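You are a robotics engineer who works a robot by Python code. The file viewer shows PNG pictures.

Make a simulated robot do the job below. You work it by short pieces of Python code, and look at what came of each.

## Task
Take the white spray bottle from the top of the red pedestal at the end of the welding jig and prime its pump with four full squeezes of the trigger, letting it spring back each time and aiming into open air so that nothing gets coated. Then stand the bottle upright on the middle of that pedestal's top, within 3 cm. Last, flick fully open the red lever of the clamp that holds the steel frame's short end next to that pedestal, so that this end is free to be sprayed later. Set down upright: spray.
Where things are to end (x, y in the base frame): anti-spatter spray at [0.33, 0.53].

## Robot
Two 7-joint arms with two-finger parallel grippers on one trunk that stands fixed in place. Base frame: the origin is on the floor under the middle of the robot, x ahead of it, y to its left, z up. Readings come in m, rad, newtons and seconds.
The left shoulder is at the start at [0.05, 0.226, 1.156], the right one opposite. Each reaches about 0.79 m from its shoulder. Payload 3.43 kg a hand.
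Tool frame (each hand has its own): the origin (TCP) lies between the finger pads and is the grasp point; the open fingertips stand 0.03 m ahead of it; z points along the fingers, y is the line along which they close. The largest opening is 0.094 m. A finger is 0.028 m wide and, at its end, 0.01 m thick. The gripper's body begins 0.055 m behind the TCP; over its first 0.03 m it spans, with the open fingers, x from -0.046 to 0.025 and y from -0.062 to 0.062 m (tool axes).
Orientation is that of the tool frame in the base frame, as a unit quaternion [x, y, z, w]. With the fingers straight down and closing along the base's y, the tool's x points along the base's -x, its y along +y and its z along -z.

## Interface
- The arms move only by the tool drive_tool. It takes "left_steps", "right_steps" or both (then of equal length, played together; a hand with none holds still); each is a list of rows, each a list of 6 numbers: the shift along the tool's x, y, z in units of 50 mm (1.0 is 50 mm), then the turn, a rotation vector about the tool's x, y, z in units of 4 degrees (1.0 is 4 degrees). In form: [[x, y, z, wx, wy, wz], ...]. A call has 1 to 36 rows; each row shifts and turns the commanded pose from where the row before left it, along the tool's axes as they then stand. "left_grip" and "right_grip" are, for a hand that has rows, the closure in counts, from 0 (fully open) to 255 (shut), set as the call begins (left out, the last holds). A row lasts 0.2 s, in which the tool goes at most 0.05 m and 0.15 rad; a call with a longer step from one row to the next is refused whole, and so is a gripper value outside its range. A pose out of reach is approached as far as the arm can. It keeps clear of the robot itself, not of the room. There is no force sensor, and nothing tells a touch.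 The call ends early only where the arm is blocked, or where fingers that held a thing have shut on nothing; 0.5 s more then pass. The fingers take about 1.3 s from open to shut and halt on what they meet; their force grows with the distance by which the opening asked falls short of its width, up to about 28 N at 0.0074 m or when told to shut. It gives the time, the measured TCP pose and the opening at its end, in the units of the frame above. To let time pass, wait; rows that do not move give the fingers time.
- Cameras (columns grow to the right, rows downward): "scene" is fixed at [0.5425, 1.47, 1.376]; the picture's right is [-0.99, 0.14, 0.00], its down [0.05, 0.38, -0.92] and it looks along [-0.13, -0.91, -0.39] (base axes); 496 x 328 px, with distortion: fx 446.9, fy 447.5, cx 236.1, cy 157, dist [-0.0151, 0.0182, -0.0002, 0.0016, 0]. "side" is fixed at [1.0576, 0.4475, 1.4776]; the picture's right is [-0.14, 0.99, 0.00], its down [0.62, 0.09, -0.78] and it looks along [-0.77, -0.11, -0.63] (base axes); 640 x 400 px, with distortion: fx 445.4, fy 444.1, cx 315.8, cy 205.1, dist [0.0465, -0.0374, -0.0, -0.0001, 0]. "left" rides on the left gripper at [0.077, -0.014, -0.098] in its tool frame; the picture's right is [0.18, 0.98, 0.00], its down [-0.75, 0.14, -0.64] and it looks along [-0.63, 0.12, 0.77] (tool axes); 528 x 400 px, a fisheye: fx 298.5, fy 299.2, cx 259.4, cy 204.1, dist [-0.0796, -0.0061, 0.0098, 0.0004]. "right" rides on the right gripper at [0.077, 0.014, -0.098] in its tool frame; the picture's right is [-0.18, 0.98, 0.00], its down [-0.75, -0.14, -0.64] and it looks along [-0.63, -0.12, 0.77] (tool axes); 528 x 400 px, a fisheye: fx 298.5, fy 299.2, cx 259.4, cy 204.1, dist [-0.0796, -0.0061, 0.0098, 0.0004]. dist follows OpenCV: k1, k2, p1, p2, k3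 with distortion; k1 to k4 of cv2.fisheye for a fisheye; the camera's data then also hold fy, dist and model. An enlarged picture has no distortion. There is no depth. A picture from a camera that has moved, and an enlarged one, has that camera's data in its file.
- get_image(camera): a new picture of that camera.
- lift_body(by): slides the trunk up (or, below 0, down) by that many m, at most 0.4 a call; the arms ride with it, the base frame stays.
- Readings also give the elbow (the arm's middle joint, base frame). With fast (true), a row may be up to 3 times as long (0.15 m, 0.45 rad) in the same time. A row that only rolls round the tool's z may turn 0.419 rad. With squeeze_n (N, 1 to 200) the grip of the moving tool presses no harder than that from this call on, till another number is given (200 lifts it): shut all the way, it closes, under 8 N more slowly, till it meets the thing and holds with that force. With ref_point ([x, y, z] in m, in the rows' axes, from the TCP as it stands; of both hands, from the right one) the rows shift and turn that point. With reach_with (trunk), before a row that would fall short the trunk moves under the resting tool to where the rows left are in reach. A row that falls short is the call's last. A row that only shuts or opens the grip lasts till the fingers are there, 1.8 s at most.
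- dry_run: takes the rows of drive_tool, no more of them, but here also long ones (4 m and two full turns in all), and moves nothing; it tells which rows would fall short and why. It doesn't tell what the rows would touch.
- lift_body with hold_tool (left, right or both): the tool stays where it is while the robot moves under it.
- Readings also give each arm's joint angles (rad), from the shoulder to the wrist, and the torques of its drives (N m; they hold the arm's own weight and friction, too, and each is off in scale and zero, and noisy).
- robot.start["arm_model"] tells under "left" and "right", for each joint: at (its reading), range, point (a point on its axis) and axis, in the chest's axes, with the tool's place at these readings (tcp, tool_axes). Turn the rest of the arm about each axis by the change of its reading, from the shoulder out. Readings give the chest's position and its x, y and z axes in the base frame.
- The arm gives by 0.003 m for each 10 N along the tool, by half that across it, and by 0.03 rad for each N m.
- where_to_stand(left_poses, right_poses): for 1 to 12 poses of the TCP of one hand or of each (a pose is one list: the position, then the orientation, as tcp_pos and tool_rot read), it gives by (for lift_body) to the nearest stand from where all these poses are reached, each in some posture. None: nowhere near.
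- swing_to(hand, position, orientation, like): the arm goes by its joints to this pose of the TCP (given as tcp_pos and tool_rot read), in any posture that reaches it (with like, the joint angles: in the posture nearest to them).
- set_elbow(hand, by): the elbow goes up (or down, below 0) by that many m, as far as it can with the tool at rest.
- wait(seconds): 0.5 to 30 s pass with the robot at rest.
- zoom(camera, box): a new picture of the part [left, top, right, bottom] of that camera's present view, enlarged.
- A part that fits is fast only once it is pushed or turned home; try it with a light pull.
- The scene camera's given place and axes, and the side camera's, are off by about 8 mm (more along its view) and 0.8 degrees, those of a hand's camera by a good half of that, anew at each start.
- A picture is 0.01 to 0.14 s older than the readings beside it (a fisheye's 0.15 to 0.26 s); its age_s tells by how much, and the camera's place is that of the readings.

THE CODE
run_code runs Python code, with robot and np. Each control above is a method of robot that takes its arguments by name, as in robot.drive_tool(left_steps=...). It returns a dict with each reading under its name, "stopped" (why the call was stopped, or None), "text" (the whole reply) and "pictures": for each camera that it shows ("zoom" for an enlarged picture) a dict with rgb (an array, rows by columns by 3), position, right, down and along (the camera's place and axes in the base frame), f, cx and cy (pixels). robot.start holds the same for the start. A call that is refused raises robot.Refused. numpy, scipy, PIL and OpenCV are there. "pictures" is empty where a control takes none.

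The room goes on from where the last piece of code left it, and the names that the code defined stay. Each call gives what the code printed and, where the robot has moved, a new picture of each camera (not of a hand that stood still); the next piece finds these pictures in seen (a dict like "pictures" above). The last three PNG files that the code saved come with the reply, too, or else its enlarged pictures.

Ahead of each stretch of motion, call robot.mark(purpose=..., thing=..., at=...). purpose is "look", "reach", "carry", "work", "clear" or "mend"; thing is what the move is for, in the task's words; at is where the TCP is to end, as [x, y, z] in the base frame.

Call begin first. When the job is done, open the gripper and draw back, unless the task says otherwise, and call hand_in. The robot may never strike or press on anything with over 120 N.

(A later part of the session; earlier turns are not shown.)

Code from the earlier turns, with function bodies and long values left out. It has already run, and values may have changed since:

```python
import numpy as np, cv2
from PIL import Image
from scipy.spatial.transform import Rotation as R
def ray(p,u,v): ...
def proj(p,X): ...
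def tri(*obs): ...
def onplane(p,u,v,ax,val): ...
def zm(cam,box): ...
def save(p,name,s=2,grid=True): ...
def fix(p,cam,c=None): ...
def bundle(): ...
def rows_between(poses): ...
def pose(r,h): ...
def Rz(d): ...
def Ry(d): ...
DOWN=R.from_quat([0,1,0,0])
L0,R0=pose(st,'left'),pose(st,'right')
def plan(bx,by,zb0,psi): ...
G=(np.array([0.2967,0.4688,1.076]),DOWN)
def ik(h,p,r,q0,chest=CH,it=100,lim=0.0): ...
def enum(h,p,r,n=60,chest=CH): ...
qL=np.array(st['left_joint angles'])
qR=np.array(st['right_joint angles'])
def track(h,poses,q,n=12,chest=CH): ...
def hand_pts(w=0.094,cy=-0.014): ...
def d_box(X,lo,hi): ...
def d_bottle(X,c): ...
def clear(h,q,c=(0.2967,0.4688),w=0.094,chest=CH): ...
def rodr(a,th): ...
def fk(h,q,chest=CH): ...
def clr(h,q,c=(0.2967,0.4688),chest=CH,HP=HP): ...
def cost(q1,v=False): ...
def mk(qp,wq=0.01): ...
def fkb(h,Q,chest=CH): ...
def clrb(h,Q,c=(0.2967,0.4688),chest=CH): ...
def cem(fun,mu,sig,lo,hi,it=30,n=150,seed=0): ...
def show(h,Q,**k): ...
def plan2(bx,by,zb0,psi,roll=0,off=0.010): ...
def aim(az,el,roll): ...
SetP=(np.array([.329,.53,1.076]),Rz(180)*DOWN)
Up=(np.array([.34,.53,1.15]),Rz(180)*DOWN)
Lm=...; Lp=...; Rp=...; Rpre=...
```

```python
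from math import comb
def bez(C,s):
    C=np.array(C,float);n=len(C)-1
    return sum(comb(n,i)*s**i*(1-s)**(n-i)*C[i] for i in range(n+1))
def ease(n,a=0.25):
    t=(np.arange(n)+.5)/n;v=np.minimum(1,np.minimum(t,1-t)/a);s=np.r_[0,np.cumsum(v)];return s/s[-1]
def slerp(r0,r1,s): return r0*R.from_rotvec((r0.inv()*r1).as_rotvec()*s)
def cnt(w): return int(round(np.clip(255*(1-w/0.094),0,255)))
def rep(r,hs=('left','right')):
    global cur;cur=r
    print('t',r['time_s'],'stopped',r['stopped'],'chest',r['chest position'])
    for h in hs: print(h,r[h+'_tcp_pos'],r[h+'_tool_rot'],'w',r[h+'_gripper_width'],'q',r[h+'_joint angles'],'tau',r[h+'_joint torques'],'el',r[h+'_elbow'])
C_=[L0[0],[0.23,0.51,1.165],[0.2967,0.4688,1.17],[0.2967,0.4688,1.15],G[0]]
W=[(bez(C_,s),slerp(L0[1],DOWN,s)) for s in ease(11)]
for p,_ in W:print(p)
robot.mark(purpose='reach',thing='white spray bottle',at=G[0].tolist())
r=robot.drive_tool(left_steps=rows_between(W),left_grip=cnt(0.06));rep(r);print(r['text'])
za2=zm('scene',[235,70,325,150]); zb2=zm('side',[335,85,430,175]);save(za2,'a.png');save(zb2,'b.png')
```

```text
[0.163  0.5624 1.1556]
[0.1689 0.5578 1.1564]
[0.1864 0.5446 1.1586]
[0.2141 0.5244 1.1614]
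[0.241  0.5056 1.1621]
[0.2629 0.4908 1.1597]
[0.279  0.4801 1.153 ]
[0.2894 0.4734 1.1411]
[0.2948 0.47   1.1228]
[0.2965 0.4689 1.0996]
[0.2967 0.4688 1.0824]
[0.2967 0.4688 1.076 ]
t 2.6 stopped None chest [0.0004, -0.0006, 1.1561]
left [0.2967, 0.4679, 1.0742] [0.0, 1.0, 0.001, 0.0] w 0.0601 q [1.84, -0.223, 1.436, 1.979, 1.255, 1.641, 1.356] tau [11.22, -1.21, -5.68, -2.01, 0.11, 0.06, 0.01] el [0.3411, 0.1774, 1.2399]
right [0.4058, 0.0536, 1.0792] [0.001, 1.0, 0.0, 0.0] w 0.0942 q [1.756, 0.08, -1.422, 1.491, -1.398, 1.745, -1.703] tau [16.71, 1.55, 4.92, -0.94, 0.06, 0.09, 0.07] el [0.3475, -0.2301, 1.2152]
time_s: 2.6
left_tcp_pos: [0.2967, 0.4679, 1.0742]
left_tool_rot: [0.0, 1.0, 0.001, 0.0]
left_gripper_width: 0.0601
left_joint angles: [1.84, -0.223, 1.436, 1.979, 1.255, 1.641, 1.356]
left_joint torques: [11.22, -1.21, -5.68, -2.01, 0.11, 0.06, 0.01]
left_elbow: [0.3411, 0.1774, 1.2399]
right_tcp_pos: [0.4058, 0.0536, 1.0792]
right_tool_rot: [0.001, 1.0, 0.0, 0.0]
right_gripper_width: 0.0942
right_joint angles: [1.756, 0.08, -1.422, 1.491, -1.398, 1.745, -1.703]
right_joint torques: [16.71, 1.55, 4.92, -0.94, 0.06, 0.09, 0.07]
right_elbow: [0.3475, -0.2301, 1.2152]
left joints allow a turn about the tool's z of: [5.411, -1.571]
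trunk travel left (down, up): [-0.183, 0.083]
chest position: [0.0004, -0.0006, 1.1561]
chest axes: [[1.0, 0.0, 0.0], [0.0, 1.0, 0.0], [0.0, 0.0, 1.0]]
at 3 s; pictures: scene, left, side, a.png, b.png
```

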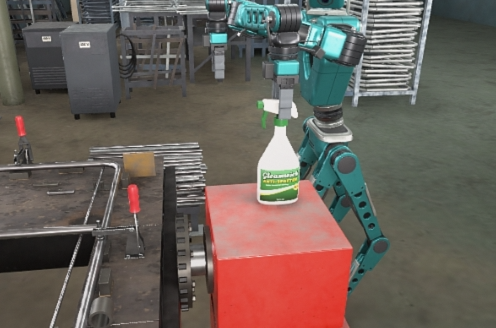

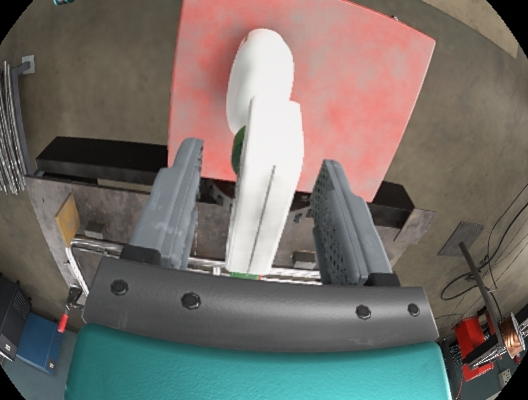

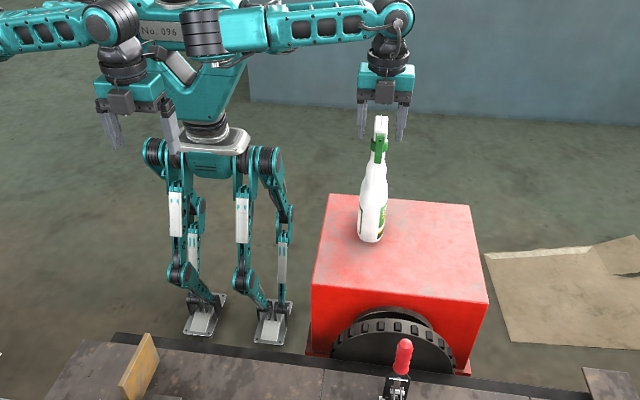

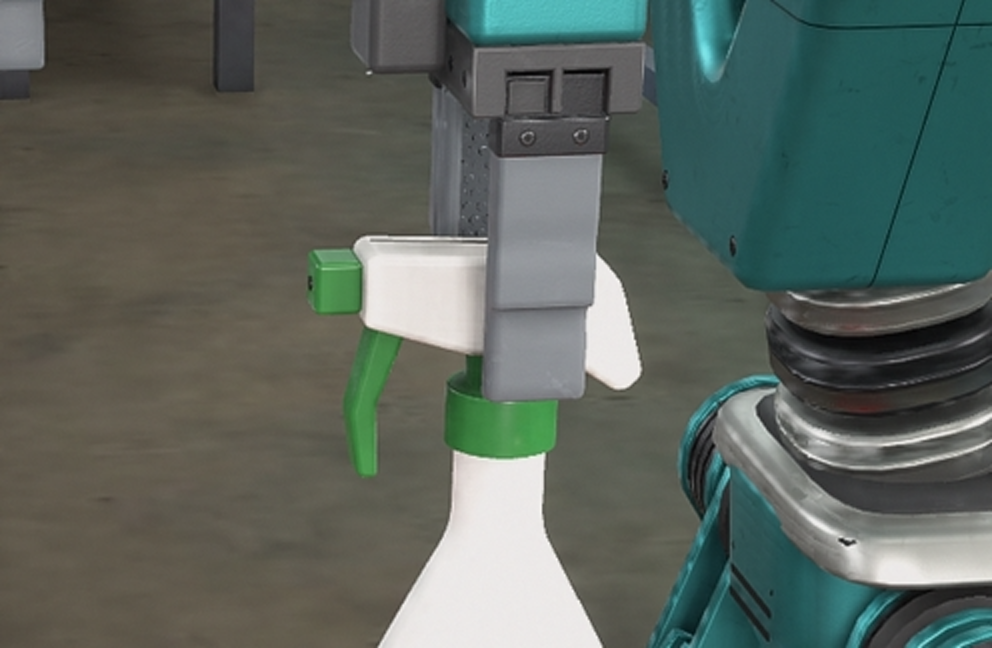

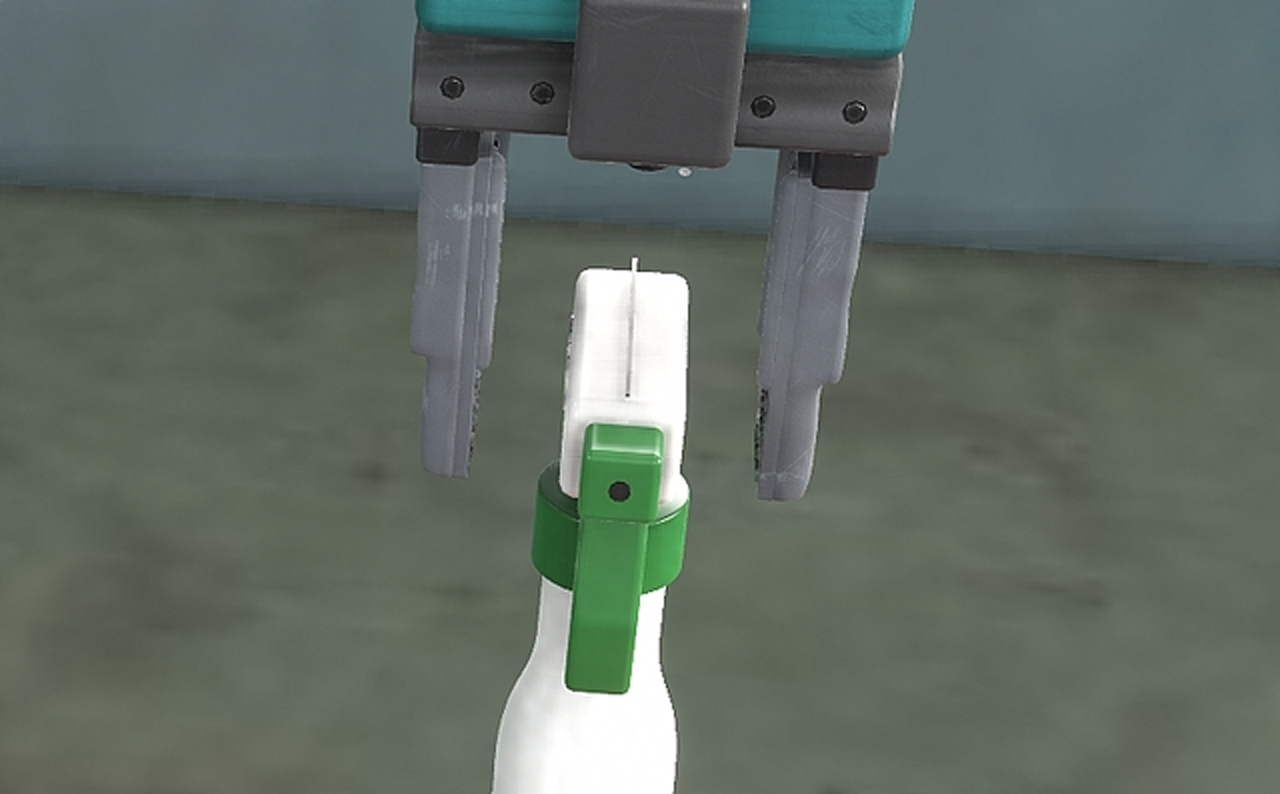

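```python
r=robot.drive_tool(left_steps=[[0,0,0,0,0,0]],left_grip=255);rep(r,['left'])
GR=pose(r,'left')
if 0.018<r['left_gripper_width']<0.03:
    robot.mark(purpose='carry',thing='white spray bottle',at=[0.41,0.36,1.112])
    W=[(GR[0]+np.array([0,0,0.035])*s,GR[1]) for s in ease(4,.4)]
    r=robot.drive_tool(left_steps=rows_between(W));rep(r,['left'])
za2=zm('scene',[225,60,335,215]); zb2=zm('side',[325,75,435,250]);save(za2,'a.png');save(zb2,'b.png')
```

```text
t 3.8 stopped None chest [0.0004, -0.0006, 1.1561]
left [0.2962, 0.4681, 1.0754] [0.0, 1.0, -0.001, 0.0] w 0.0286 q [1.84, -0.222, 1.435, 1.976, 1.251, 1.644, 1.356] tau [11.34, -0.47, -5.32, -2.01, 0.12, 0.14, 0.02] el [0.3403, 0.1758, 1.2385]
t 4.8 stopped None chest [0.0008, -0.0001, 1.1563]
left [0.2969, 0.4697, 1.1098] [0.0, 1.0, -0.001, -0.001] w 0.0286 q [1.902, -0.215, 1.386, 1.923, 1.175, 1.691, 1.379] tau [13.35, -1.16, -8.01, -3.15, 0.24, 0.03, 0.04] el [0.3342, 0.1793, 1.257]
at 5 s; pictures: scene, left, side, a.png, b.png
```

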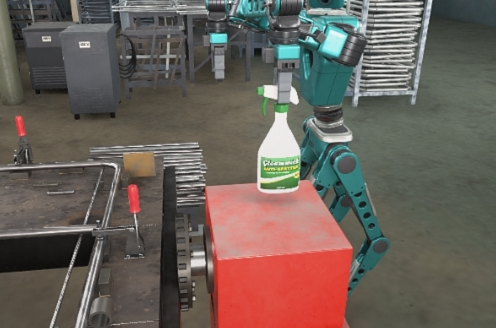

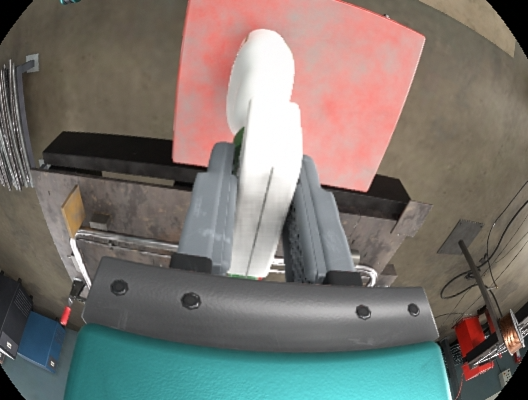

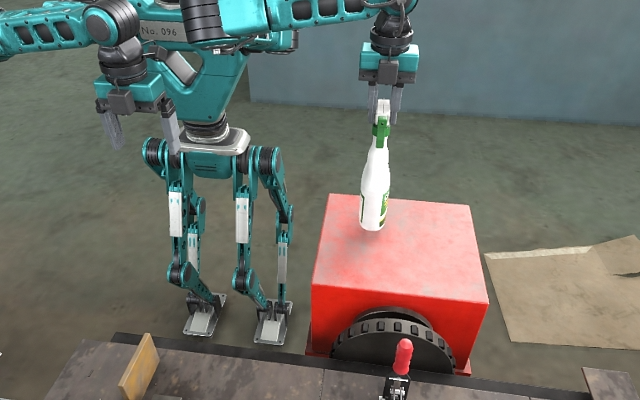

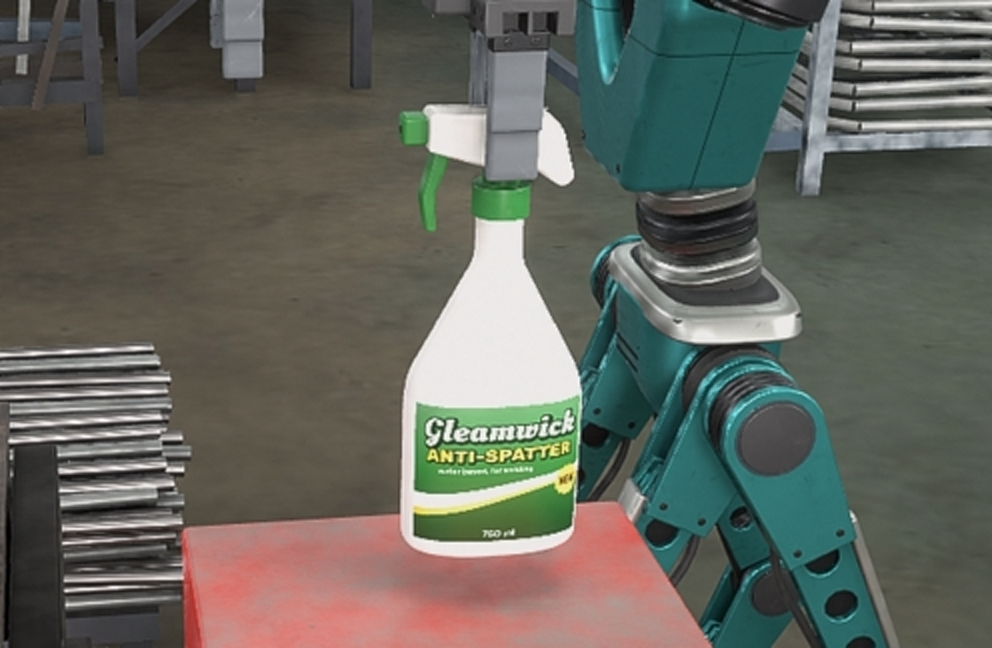

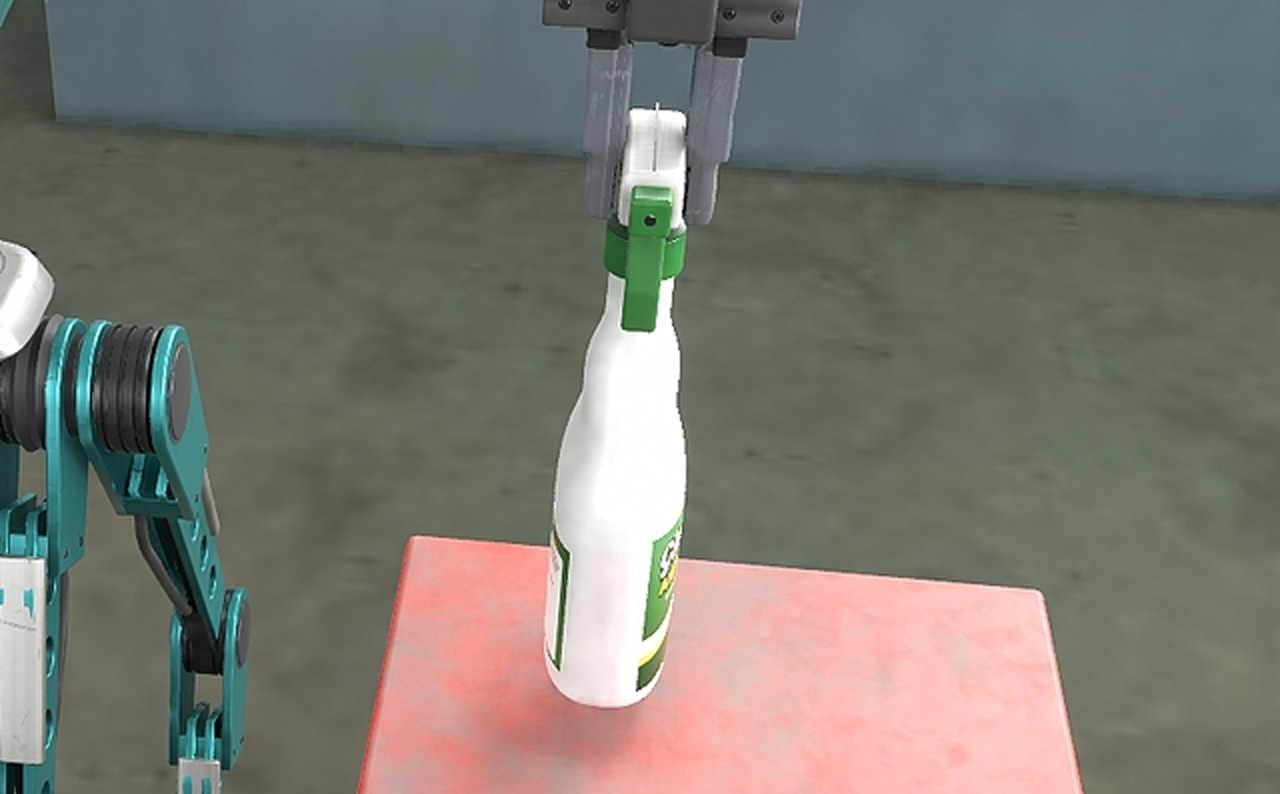

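```python
ref_left=seen['left']
PSI=153;n_=Rz(PSI).apply([1,0,0]);a_=Rz(PSI-90).apply([1,0,0])
LP=np.array([0.41,0.36,1.112]);Rr=Rz(PSI-90)*Ry(-90)*DOWN*Rz(180)
RP=LP+[0,0,-0.062]+0.014*n_-0.010*a_
l0,r0=pose(cur,'left'),pose(cur,'right')
E_=ease(29,.15)
WL=[(l0[0]+(LP-l0[0])*s,Rz((PSI-360)*s)*slerp(l0[1],DOWN,s)) for s in E_]
WR=[(bez([r0[0],RP-0.17*a_,RP-0.075*a_],s),slerp(r0[1],Rr,s)) for s in E_]
rl,rr=rows_between(WL),rows_between(WR)
print(np.abs(rl).max(0),np.abs(rr).max(0))
HPr=hand_pts(0.094,0.014)
gaps=[]
for (pl,ql),(pr,qr) in zip(WL,WR):
    X=(ql*DOWN.inv()).inv().apply(qr.apply(HPr)+pr-pl)+[0,0,1.075]
    gaps.append(d_bottle(X,(0,0)).min())
print(np.round(gaps,3))
d=robot.dry_run(left_steps=rl,right_steps=rr);print(d['text'])
if d['text'].startswith('every row') and min(gaps)>0.02:
    robot.mark(purpose='carry',thing='white spray bottle (aim it into open air)',at=LP.tolist())
    r=robot.drive_tool(left_steps=rl,right_steps=rr,right_grip=cnt(0.08));rep(r)
    za2=zm('scene',[180,60,290,160]); zb2=zm('side',[260,80,390,190]);save(za2,'a.png');save(zb2,'b.png')
```

```text
[0.1274 0.1277 0.002  0.005  0.0026 2.097 ] [0.1483 0.2128 0.1639 0.8973 0.5511 0.8973]
[0.338 0.335 0.327 0.312 0.291 0.266 0.242 0.22  0.201 0.183 0.168 0.155 0.142 0.128 0.116 0.106 0.1   0.094 0.091 0.089 0.085 0.074 0.065 0.057
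 0.051 0.046 0.042 0.04  0.038 0.036]
every row is in reach
t 13.3 stopped None chest [0.0008, -0.0002, 1.1565]
left [0.4089, 0.36, 1.1138] [0.973, -0.233, 0.003, 0.002] w 0.0286 q [2.621, -0.241, 2.431, 1.77, 0.559, 1.155, -1.29] tau [14.23, -2.35, -4.08, -6.66, 0.17, 0.1, 0.01] el [0.2097, 0.1645, 1.4081]
right [0.3582, 0.2908, 1.0496] [0.603, 0.371, 0.602, -0.37] w 0.0799 q [1.531, -0.182, -1.887, 1.698, -0.361, -0.838, -1.166] tau [14.44, -1.1, 5.35, -0.13, -1.0, -0.43, 0.05] el [0.3459, -0.1518, 1.1369]
at 13 s; pictures: scene, right, left, side, a.png, b.png
```

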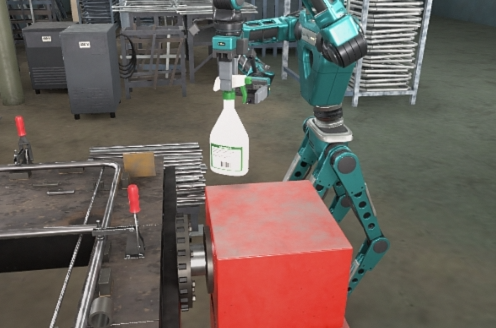

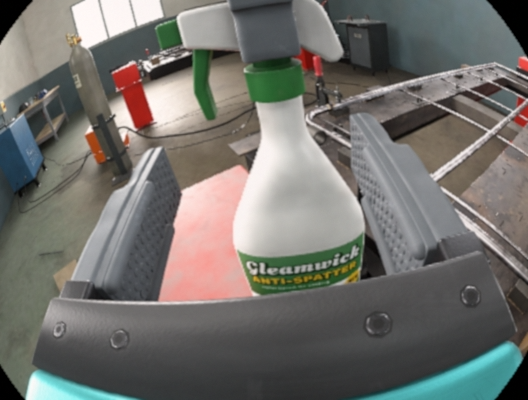

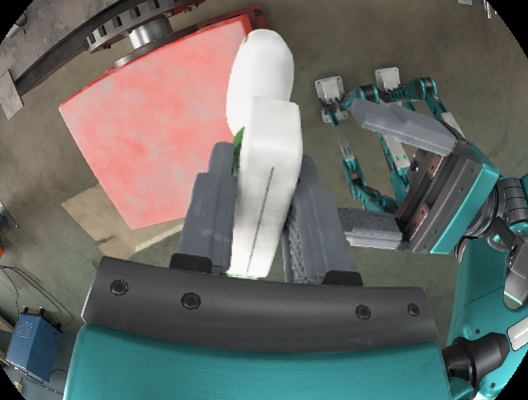

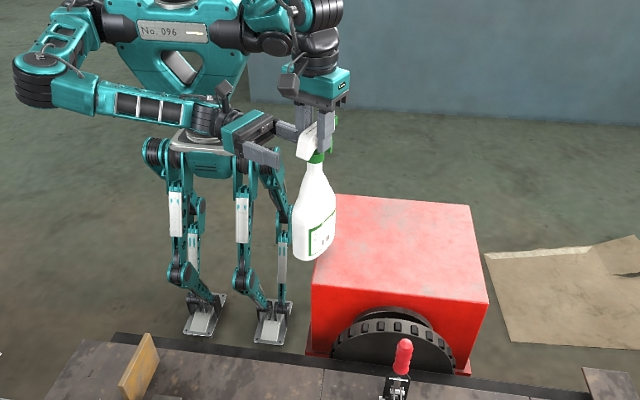

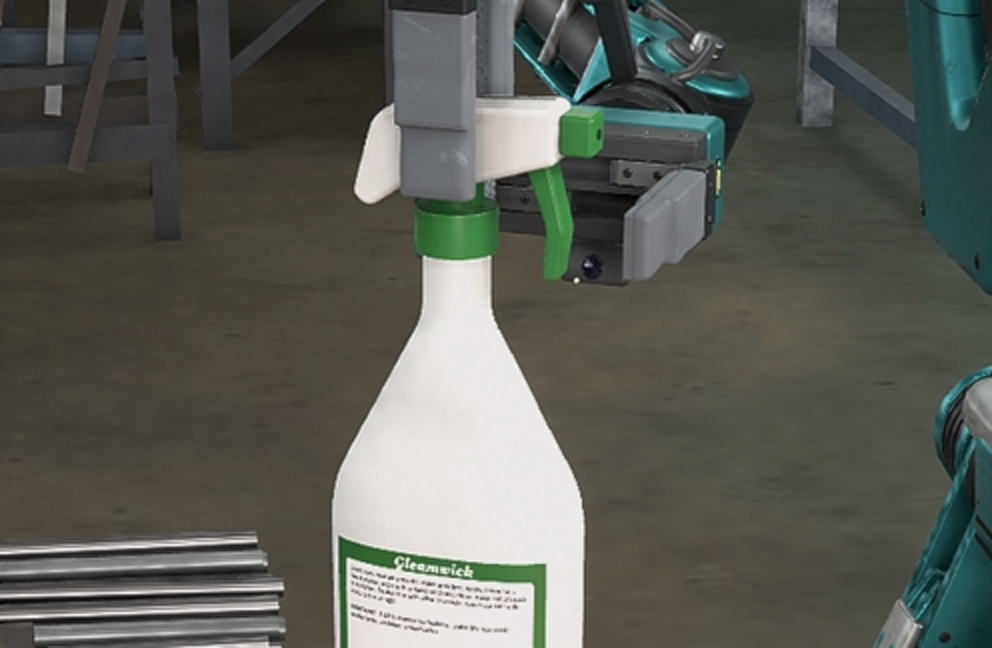

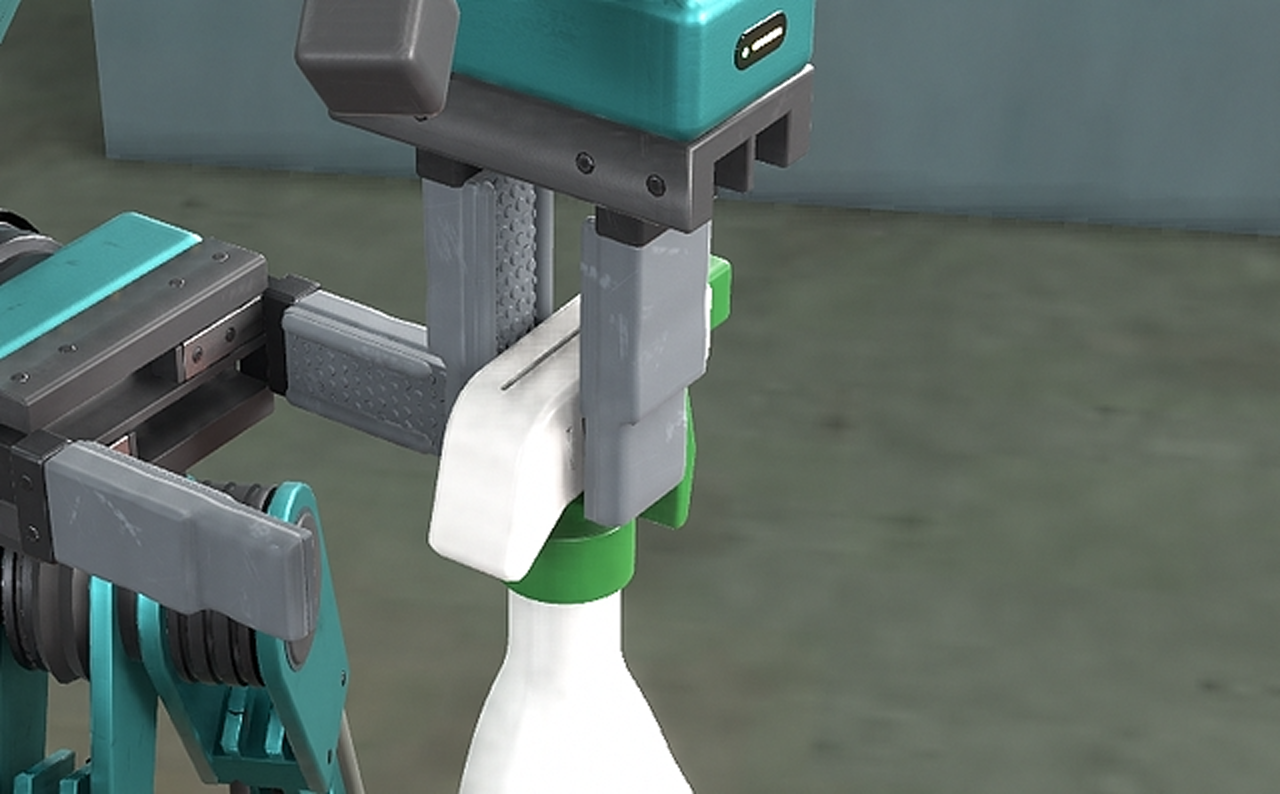

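```python
BP=dict(noz=(0.0582,0,1.0709),knee=(0.0455,0,1.0343),tip=(0.0428,0,1.014),tipb=(0.039,0,1.014),colb=(-0.017,0,1.0205),colf=(0.017,0,1.0205),tail=(-0.0333,0,1.0383),base=(0,0,0.812))
BT={k:GR[1].inv().apply(np.array([0.2967+v[0],0.4688,v[2]])-GR[0])*[1,0,1] for k,v in BP.items()}
def bpts():
    p,q=pose(cur,'left');return {k:p+q.apply(v) for k,v in BT.items()}
def overlay(p,cam,pts,name,s=2):
    im=cv2.resize(p['rgb'],None,fx=s,fy=s,interpolation=cv2.INTER_CUBIC).copy()
    for u,v in proj(fix(p,cam),np.array(list(pts))): cv2.circle(im,(int(u*s),int(v*s)),3,(255,0,255),-1)
    Image.fromarray(im).save(name)
b=bpts();pr,qr=pose(cur,'right')
for k,v in b.items():print(k,qr.inv().apply(v-pr))
w=cur['right_gripper_width']
tips=[pr+qr.apply([x,s*w/2,.03]) for x in(-.012,.012) for s in(-1,1)]
overlay(za2,'scene',list(b.values())+tips,'a.png');overlay(seen['right'],'right',list(b.values())+tips,'b.png')
```

```text
noz [ 0.0595 -0.0446  0.0846]
knee [ 0.023  -0.0317  0.0846]
tip [ 0.0027 -0.0289  0.0846]
tipb [ 0.0027 -0.0251  0.0845]
colb [0.0096 0.0309 0.0844]
colf [ 0.0094 -0.0031  0.0845]
tail [0.0275 0.0471 0.0844]
base [-0.199   0.0152  0.0844]
at 13 s; pictures: a.png, b.png
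```

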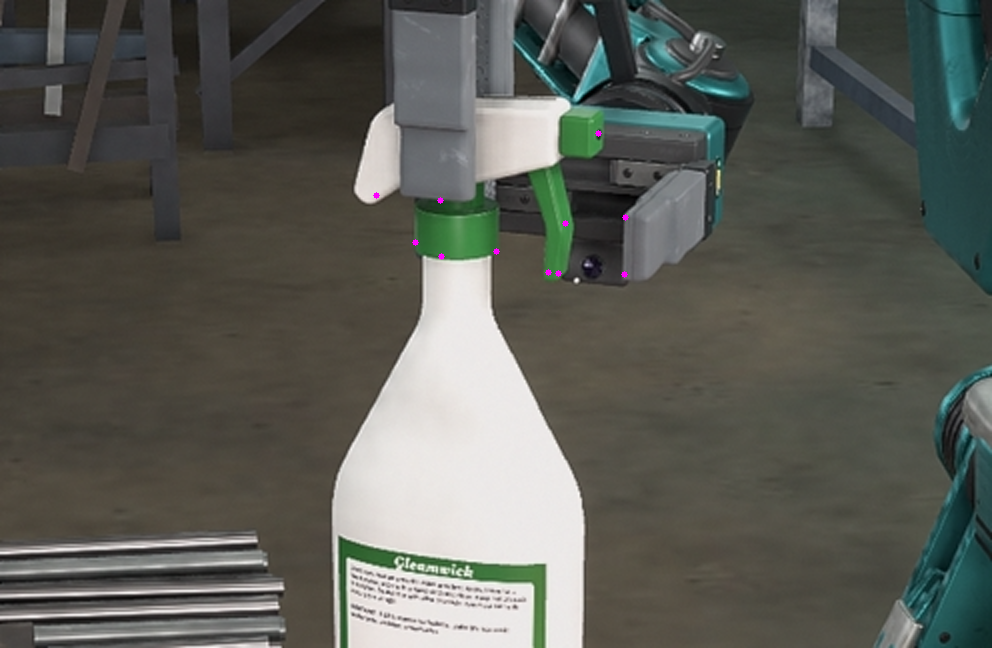

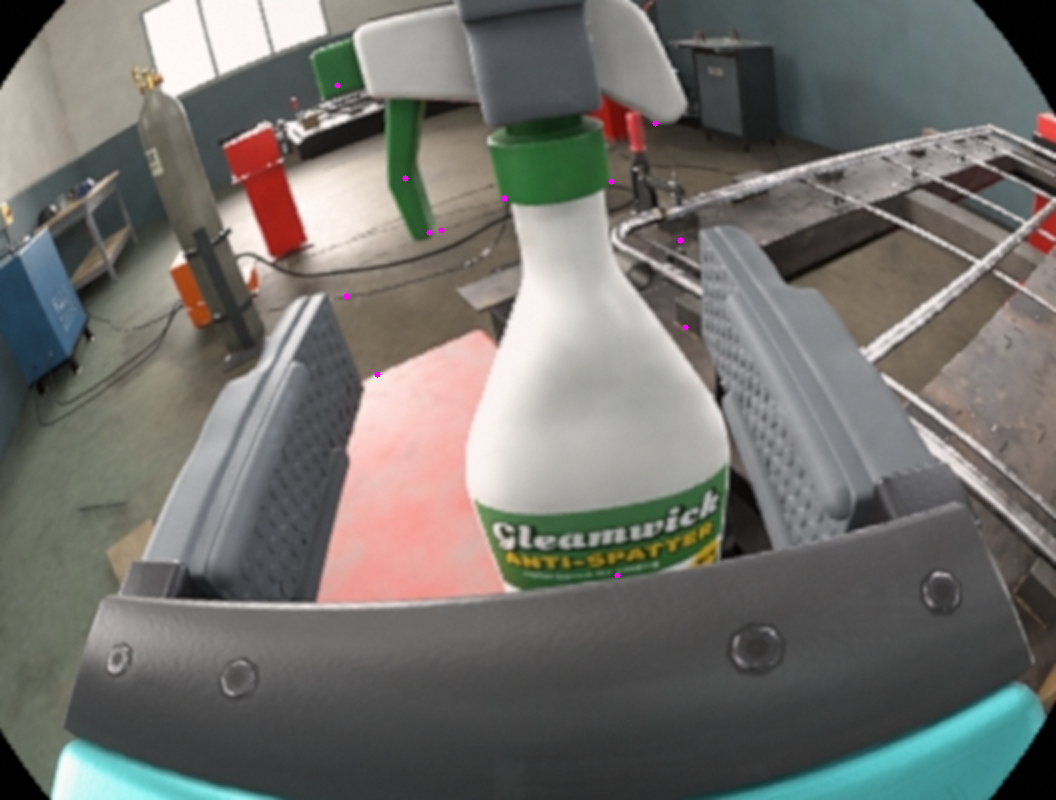

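```python
tgt=pr+qr.apply([0.002,0,0.074])
robot.mark(purpose='reach',thing='trigger of the spray bottle',at=tgt.tolist())
r=robot.drive_tool(right_steps=rows_between([(pr+(tgt-pr)*s,qr) for s in ease(6,.3)]));rep(r)
b=bpts();pr,qr=pose(cur,'right')
for k,v in b.items():print(k,qr.inv().apply(v-pr))
def look():
    global za2,zb2
    za2=zm('scene',[205,68,265,112]); zb2=zm('side',[285,115,350,180]);save(za2,'a.png');save(zb2,'b.png',1.5)
look()
```

```text
t 14.9 stopped None chest [0.0009, -0.0002, 1.1565]
left [0.4089, 0.3599, 1.1139] [0.973, -0.233, 0.003, 0.002] w 0.0286 q [2.621, -0.241, 2.431, 1.77, 0.559, 1.155, -1.29] tau [13.78, -1.41, -4.23, -6.98, 0.17, 0.09, 0.03] el [0.2097, 0.1645, 1.4081]
right [0.392, 0.3545, 1.05] [0.602, 0.371, 0.602, -0.37] w 0.0799 q [1.492, -0.367, -1.854, 1.332, -0.372, -0.654, -1.129] tau [15.27, -0.6, 5.11, 0.11, -0.6, -0.63, 0.04] el [0.3247, -0.0998, 1.1279]
noz [ 0.0591 -0.0459  0.0125]
knee [ 0.0225 -0.033   0.0124]
tip [ 0.0023 -0.0302  0.0124]
tipb [ 0.0023 -0.0264  0.0124]
colb [0.0091 0.0295 0.0122]
colf [ 0.0089 -0.0045  0.0123]
tail [0.027  0.0457 0.0122]
base [-0.1995  0.0137  0.0119]
at 15 s; pictures: scene, right, side, a.png, b.png
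```

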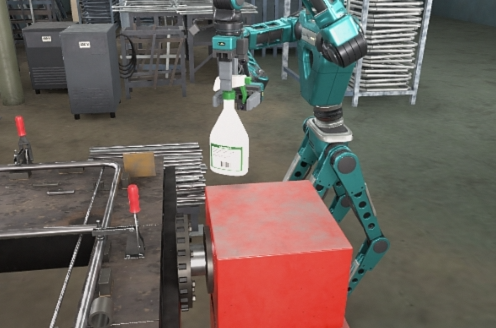

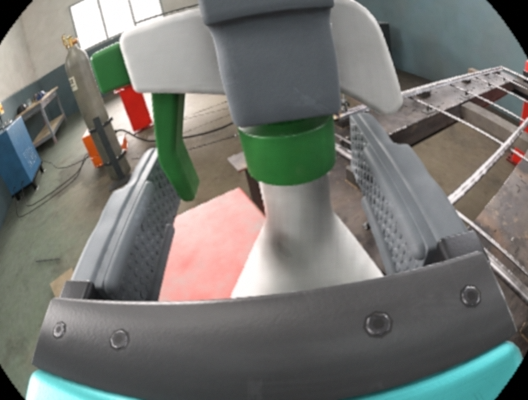

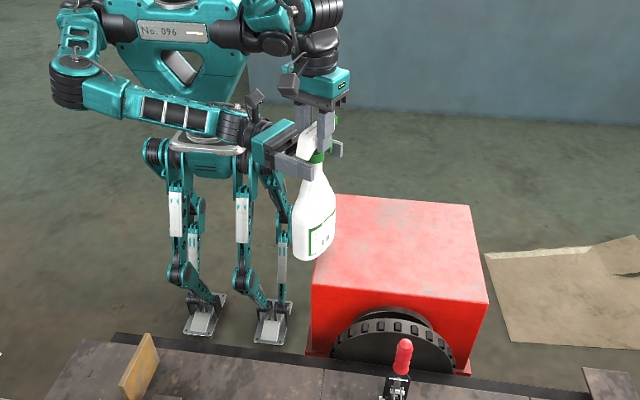

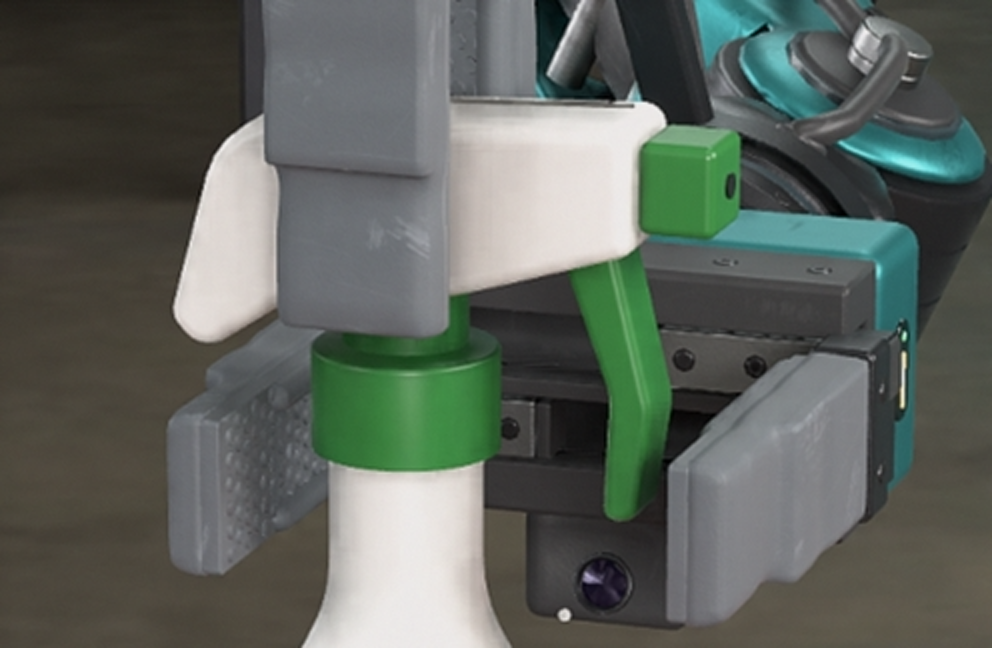

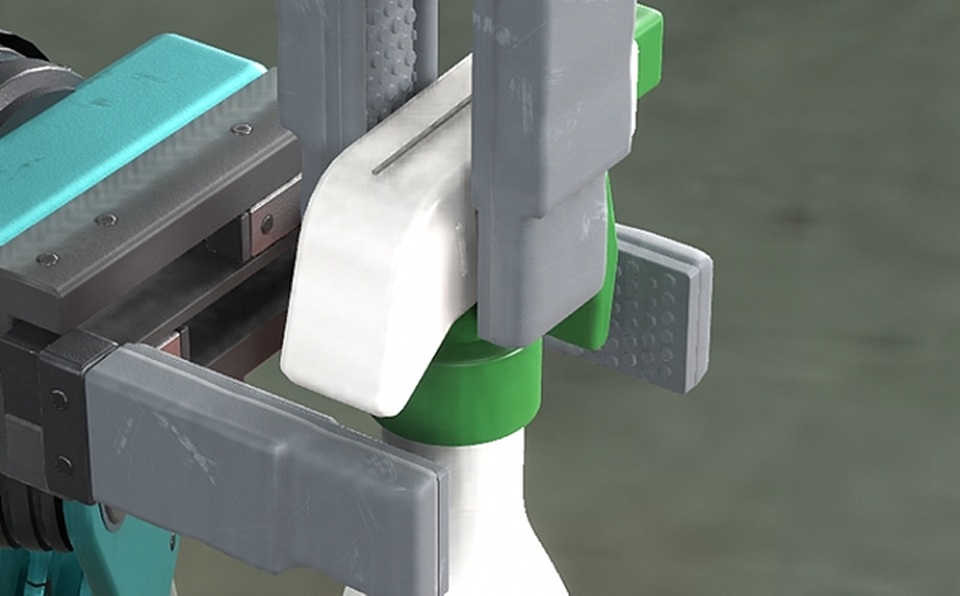

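```python
rest_scene=za2;rest_right=seen['right']
robot.mark(purpose='work',thing='trigger of the spray bottle',at=(pr+qr.apply([0.0015,0.0065,0])).tolist())
Z6=[0,0,0,0,0,0]
r=robot.drive_tool(right_steps=[[0.03,0,0,0,0,0],[0,0.065,0,0,0,0],[0,0.065,0,0,0,0],Z6,Z6],right_grip=255);rep(r)
b=bpts();pr,qr=pose(cur,'right');print(qr.inv().apply(b['colb']-pr))
look()
```

```text
t 16.4 stopped None chest [0.0008, -0.0002, 1.1565]
left [0.4094, 0.3585, 1.1155] [0.973, -0.233, 0.002, 0.001] w 0.0286 q [2.621, -0.243, 2.431, 1.765, 0.559, 1.159, -1.286] tau [12.25, -1.29, -4.43, -5.51, -0.32, 0.51, 0.08] el [0.2095, 0.1661, 1.4065]
right [0.3963, 0.3537, 1.0516] [0.599, 0.377, 0.602, -0.37] w 0.0513 q [1.496, -0.36, -1.852, 1.326, -0.379, -0.639, -1.129] tau [15.74, 0.87, 6.24, -1.83, -0.57, -1.47, 0.46] el [0.3262, -0.0995, 1.1321]
[0.0088 0.0265 0.0098]
at 16 s; pictures: scene, right, side, a.png, b.png
```

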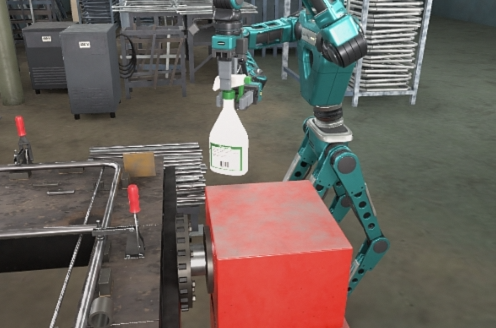

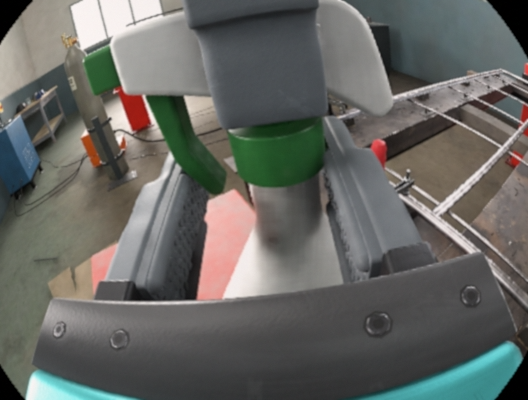

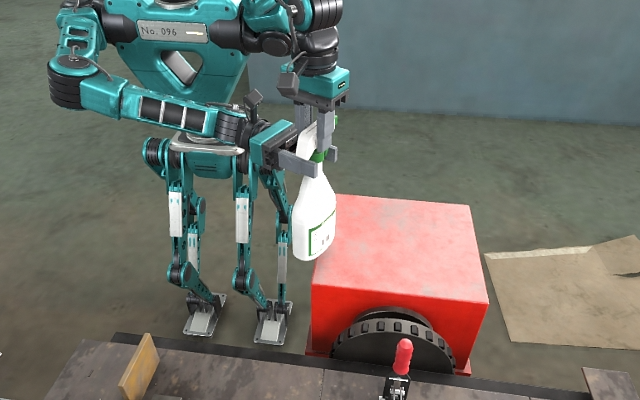

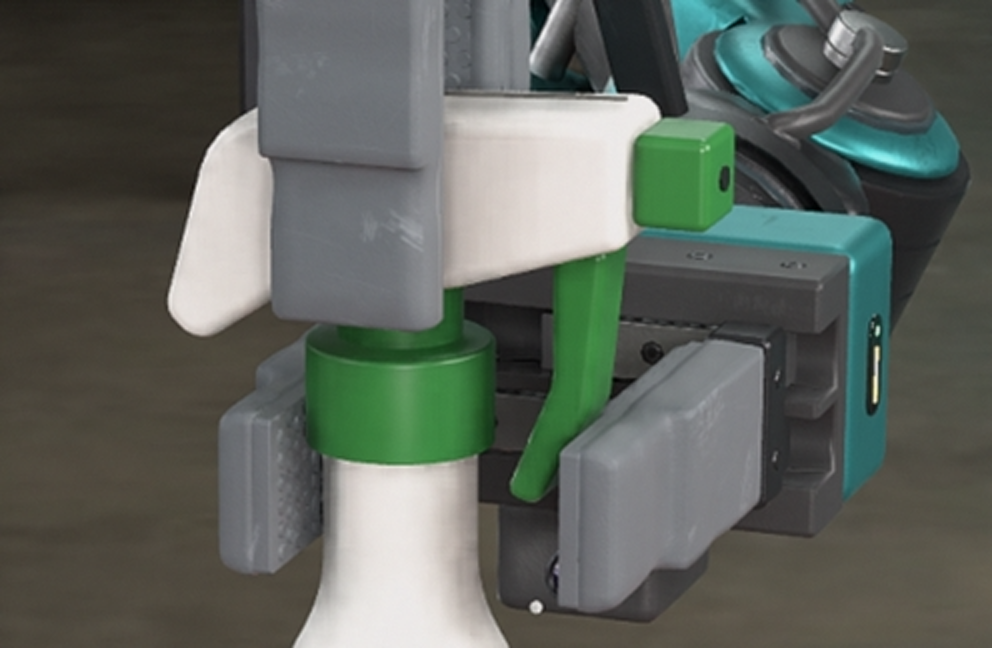

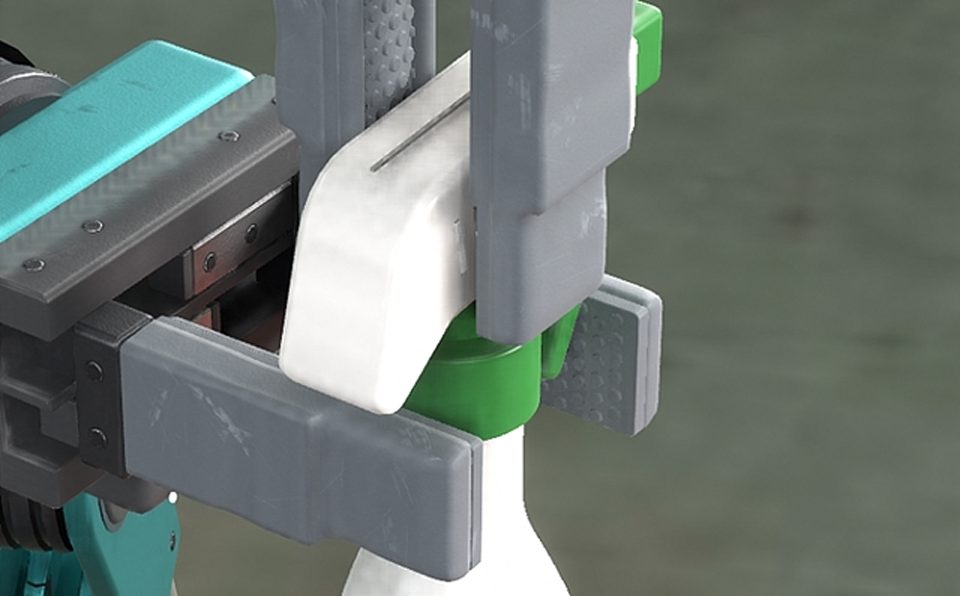

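```python
def rect(p,cam,r,dy=0.007,res=0.0001,x=(-0.03,0.065),z=(-0.07,0.012)):
    pl,ql=pose(r,'left')
    xs=np.arange(x[0],x[1],res);zs_=np.arange(z[1],z[0],-res);XX,ZZ=np.meshgrid(xs,zs_)
    T=np.stack([-XX.ravel(),np.full(XX.size,-dy),-ZZ.ravel()],1)
    uv=proj(fix(p,cam),pl+ql.apply(T)).astype(np.float32).reshape(*XX.shape,2)
    return cv2.remap(p['rgb'],uv[...,0],uv[...,1],cv2.INTER_CUBIC)
def trig_angle(im):
    f=im.astype(float);g=(f[...,1]-np.maximum(f[...,0],f[...,2]))>22
    ys=np.arange(235,345);xs=[]
    for y in ys:
        i=np.nonzero(g[y,520:])[0];xs.append(i[0]+520)
    k=np.polyfit(ys,xs,1);return round(float(np.degrees(np.arctan(k[0]))),1)
rest_r=dict(left_tcp_pos=[0.4089,0.3599,1.1139],left_tool_rot=[0.973,-0.233,0.003,0.002])
I0=rect(rest_scene,'scene',rest_r);I1=rect(za2,'scene',cur)
print(trig_angle(I0),trig_angle(I1))
Image.fromarray(np.hstack([I0,I1])).save('c.png')
```

```text
Traceback (most recent call last):
  File "code25", line 16, in <module>
    print(trig_angle(I0),trig_angle(I1))
          ~~~~~~~~~~^^^^
  File "code25", line 12, in trig_angle
    i=np.nonzero(g[y,520:])[0];xs.append(i[0]+520)
                                         ~^^^
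IndexError: index 0 is out of bounds for axis 0 with size 0
at 16 s; pictures: none, as the robot has not moved
```

```python
def trig_angle(im):
    f=im.astype(float);g=(f[...,1]-np.maximum(f[...,0],f[...,2]))>15
    pts=[]
    for y in range(235,370):
        i=np.nonzero(g[y,540:])[0]
        if len(i):pts.append((y,i[0]+540))
    if len(pts)<20:return None
    k=np.polyfit(*np.array(pts).T,1);return round(float(np.degrees(np.arctan(k[0]))),1)
print(trig_angle(I0),trig_angle(I1))
Image.fromarray(np.hstack([I0,I1])).save('c.png')
```

```text
-50.3 -55.0
at 16 s; pictures: c.png
```

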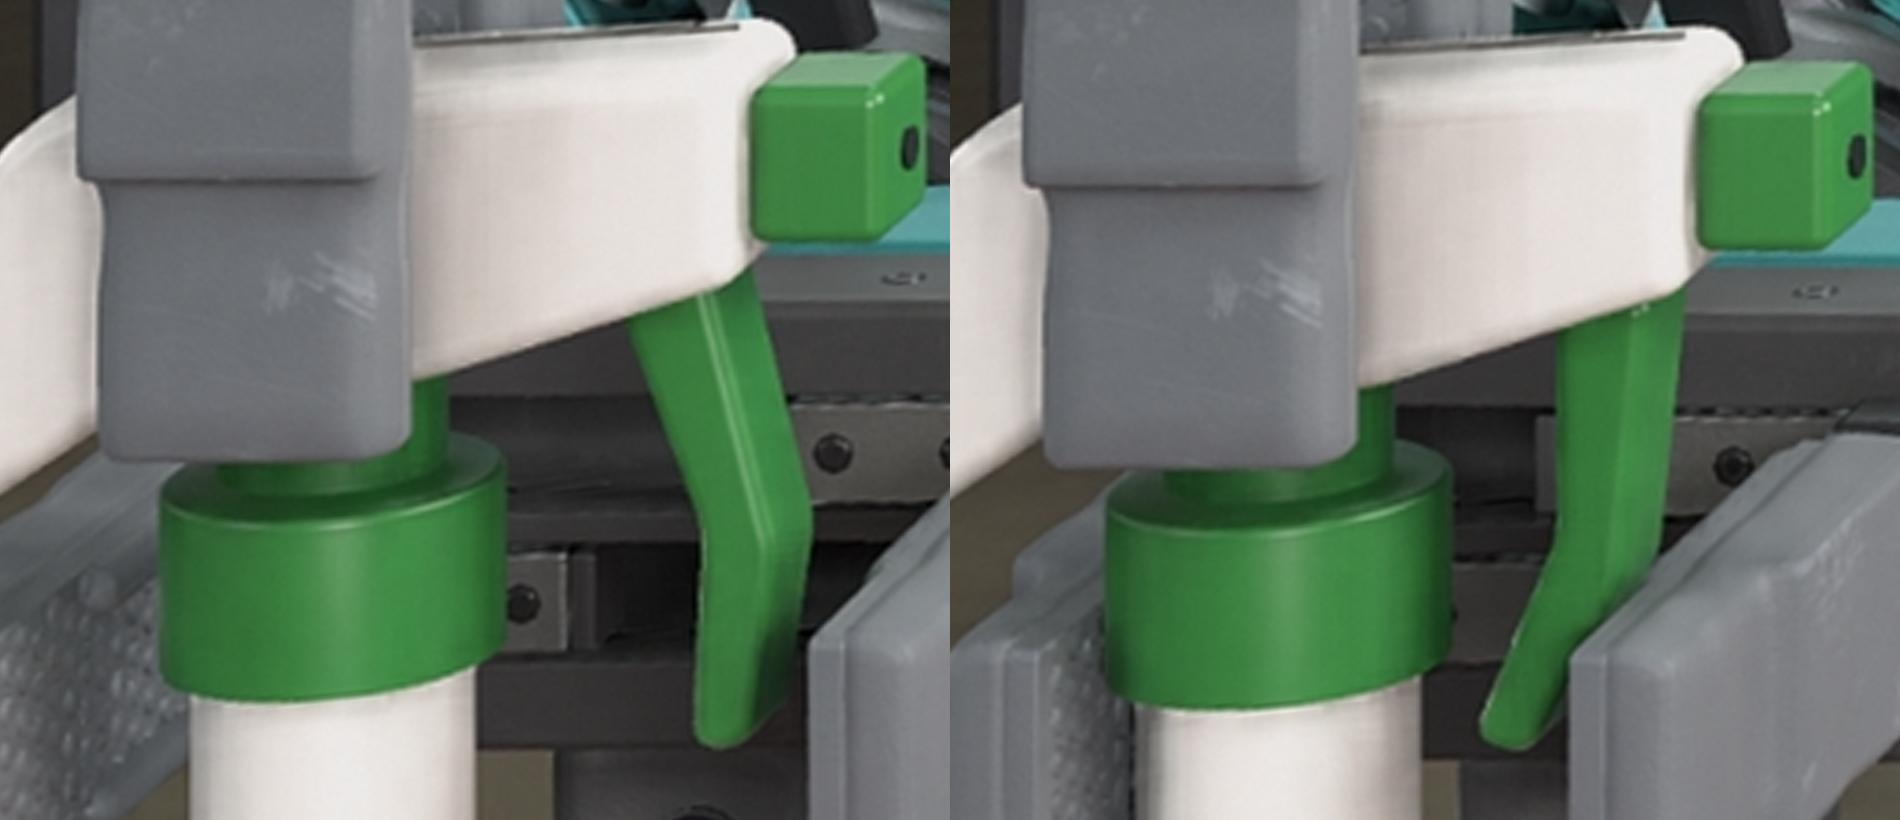

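```python
def trig_angle(im):
    f=im.astype(float);g=(f[...,1]-np.maximum(f[...,0],f[...,2]))>15
    pts=[]
    for y in range(345,500):
        i=np.nonzero(g[y,560:])[0]
        if len(i):pts.append((y,i[0]+560))
    if len(pts)<20:return None
    k=np.polyfit(*np.array(pts).T,1);return round(float(np.degrees(np.arctan(k[0]))),1)
print('rest',trig_angle(I0),'squeezed',trig_angle(I1))
r=robot.drive_tool(right_steps=[[0,-0.045,0,0,0,0],[0,-0.04,0,0,0,0],Z6,Z6],right_grip=cnt(0.077));rep(r)
b=bpts();pr,qr=pose(cur,'right');print(qr.inv().apply(b['colb']-pr))
look();I2=rect(za2,'scene',cur);print('released',trig_angle(I2))
```

```text
rest 20.5 squeezed 0.2
t 17.3 stopped None chest [0.0008, -0.0001, 1.1565]
left [0.4088, 0.3598, 1.1139] [0.973, -0.233, 0.002, 0.002] w 0.0286 q [2.621, -0.241, 2.431, 1.77, 0.559, 1.155, -1.29] tau [14.27, -1.2, -3.93, -6.78, 0.24, 0.13, 0.06] el [0.212, 0.1645, 1.4072]
right [0.3948, 0.3565, 1.0534] [0.603, 0.368, 0.604, -0.37] w 0.0769 q [1.491, -0.368, -1.848, 1.321, -0.374, -0.651, -1.129] tau [14.4, -1.92, 5.36, -0.62, -0.64, -0.61, 0.08] el [0.3241, -0.0994, 1.1287]
[0.0057 0.0277 0.0092]
released 20.2
at 17 s; pictures: scene, right, side, a.png, b.png
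```

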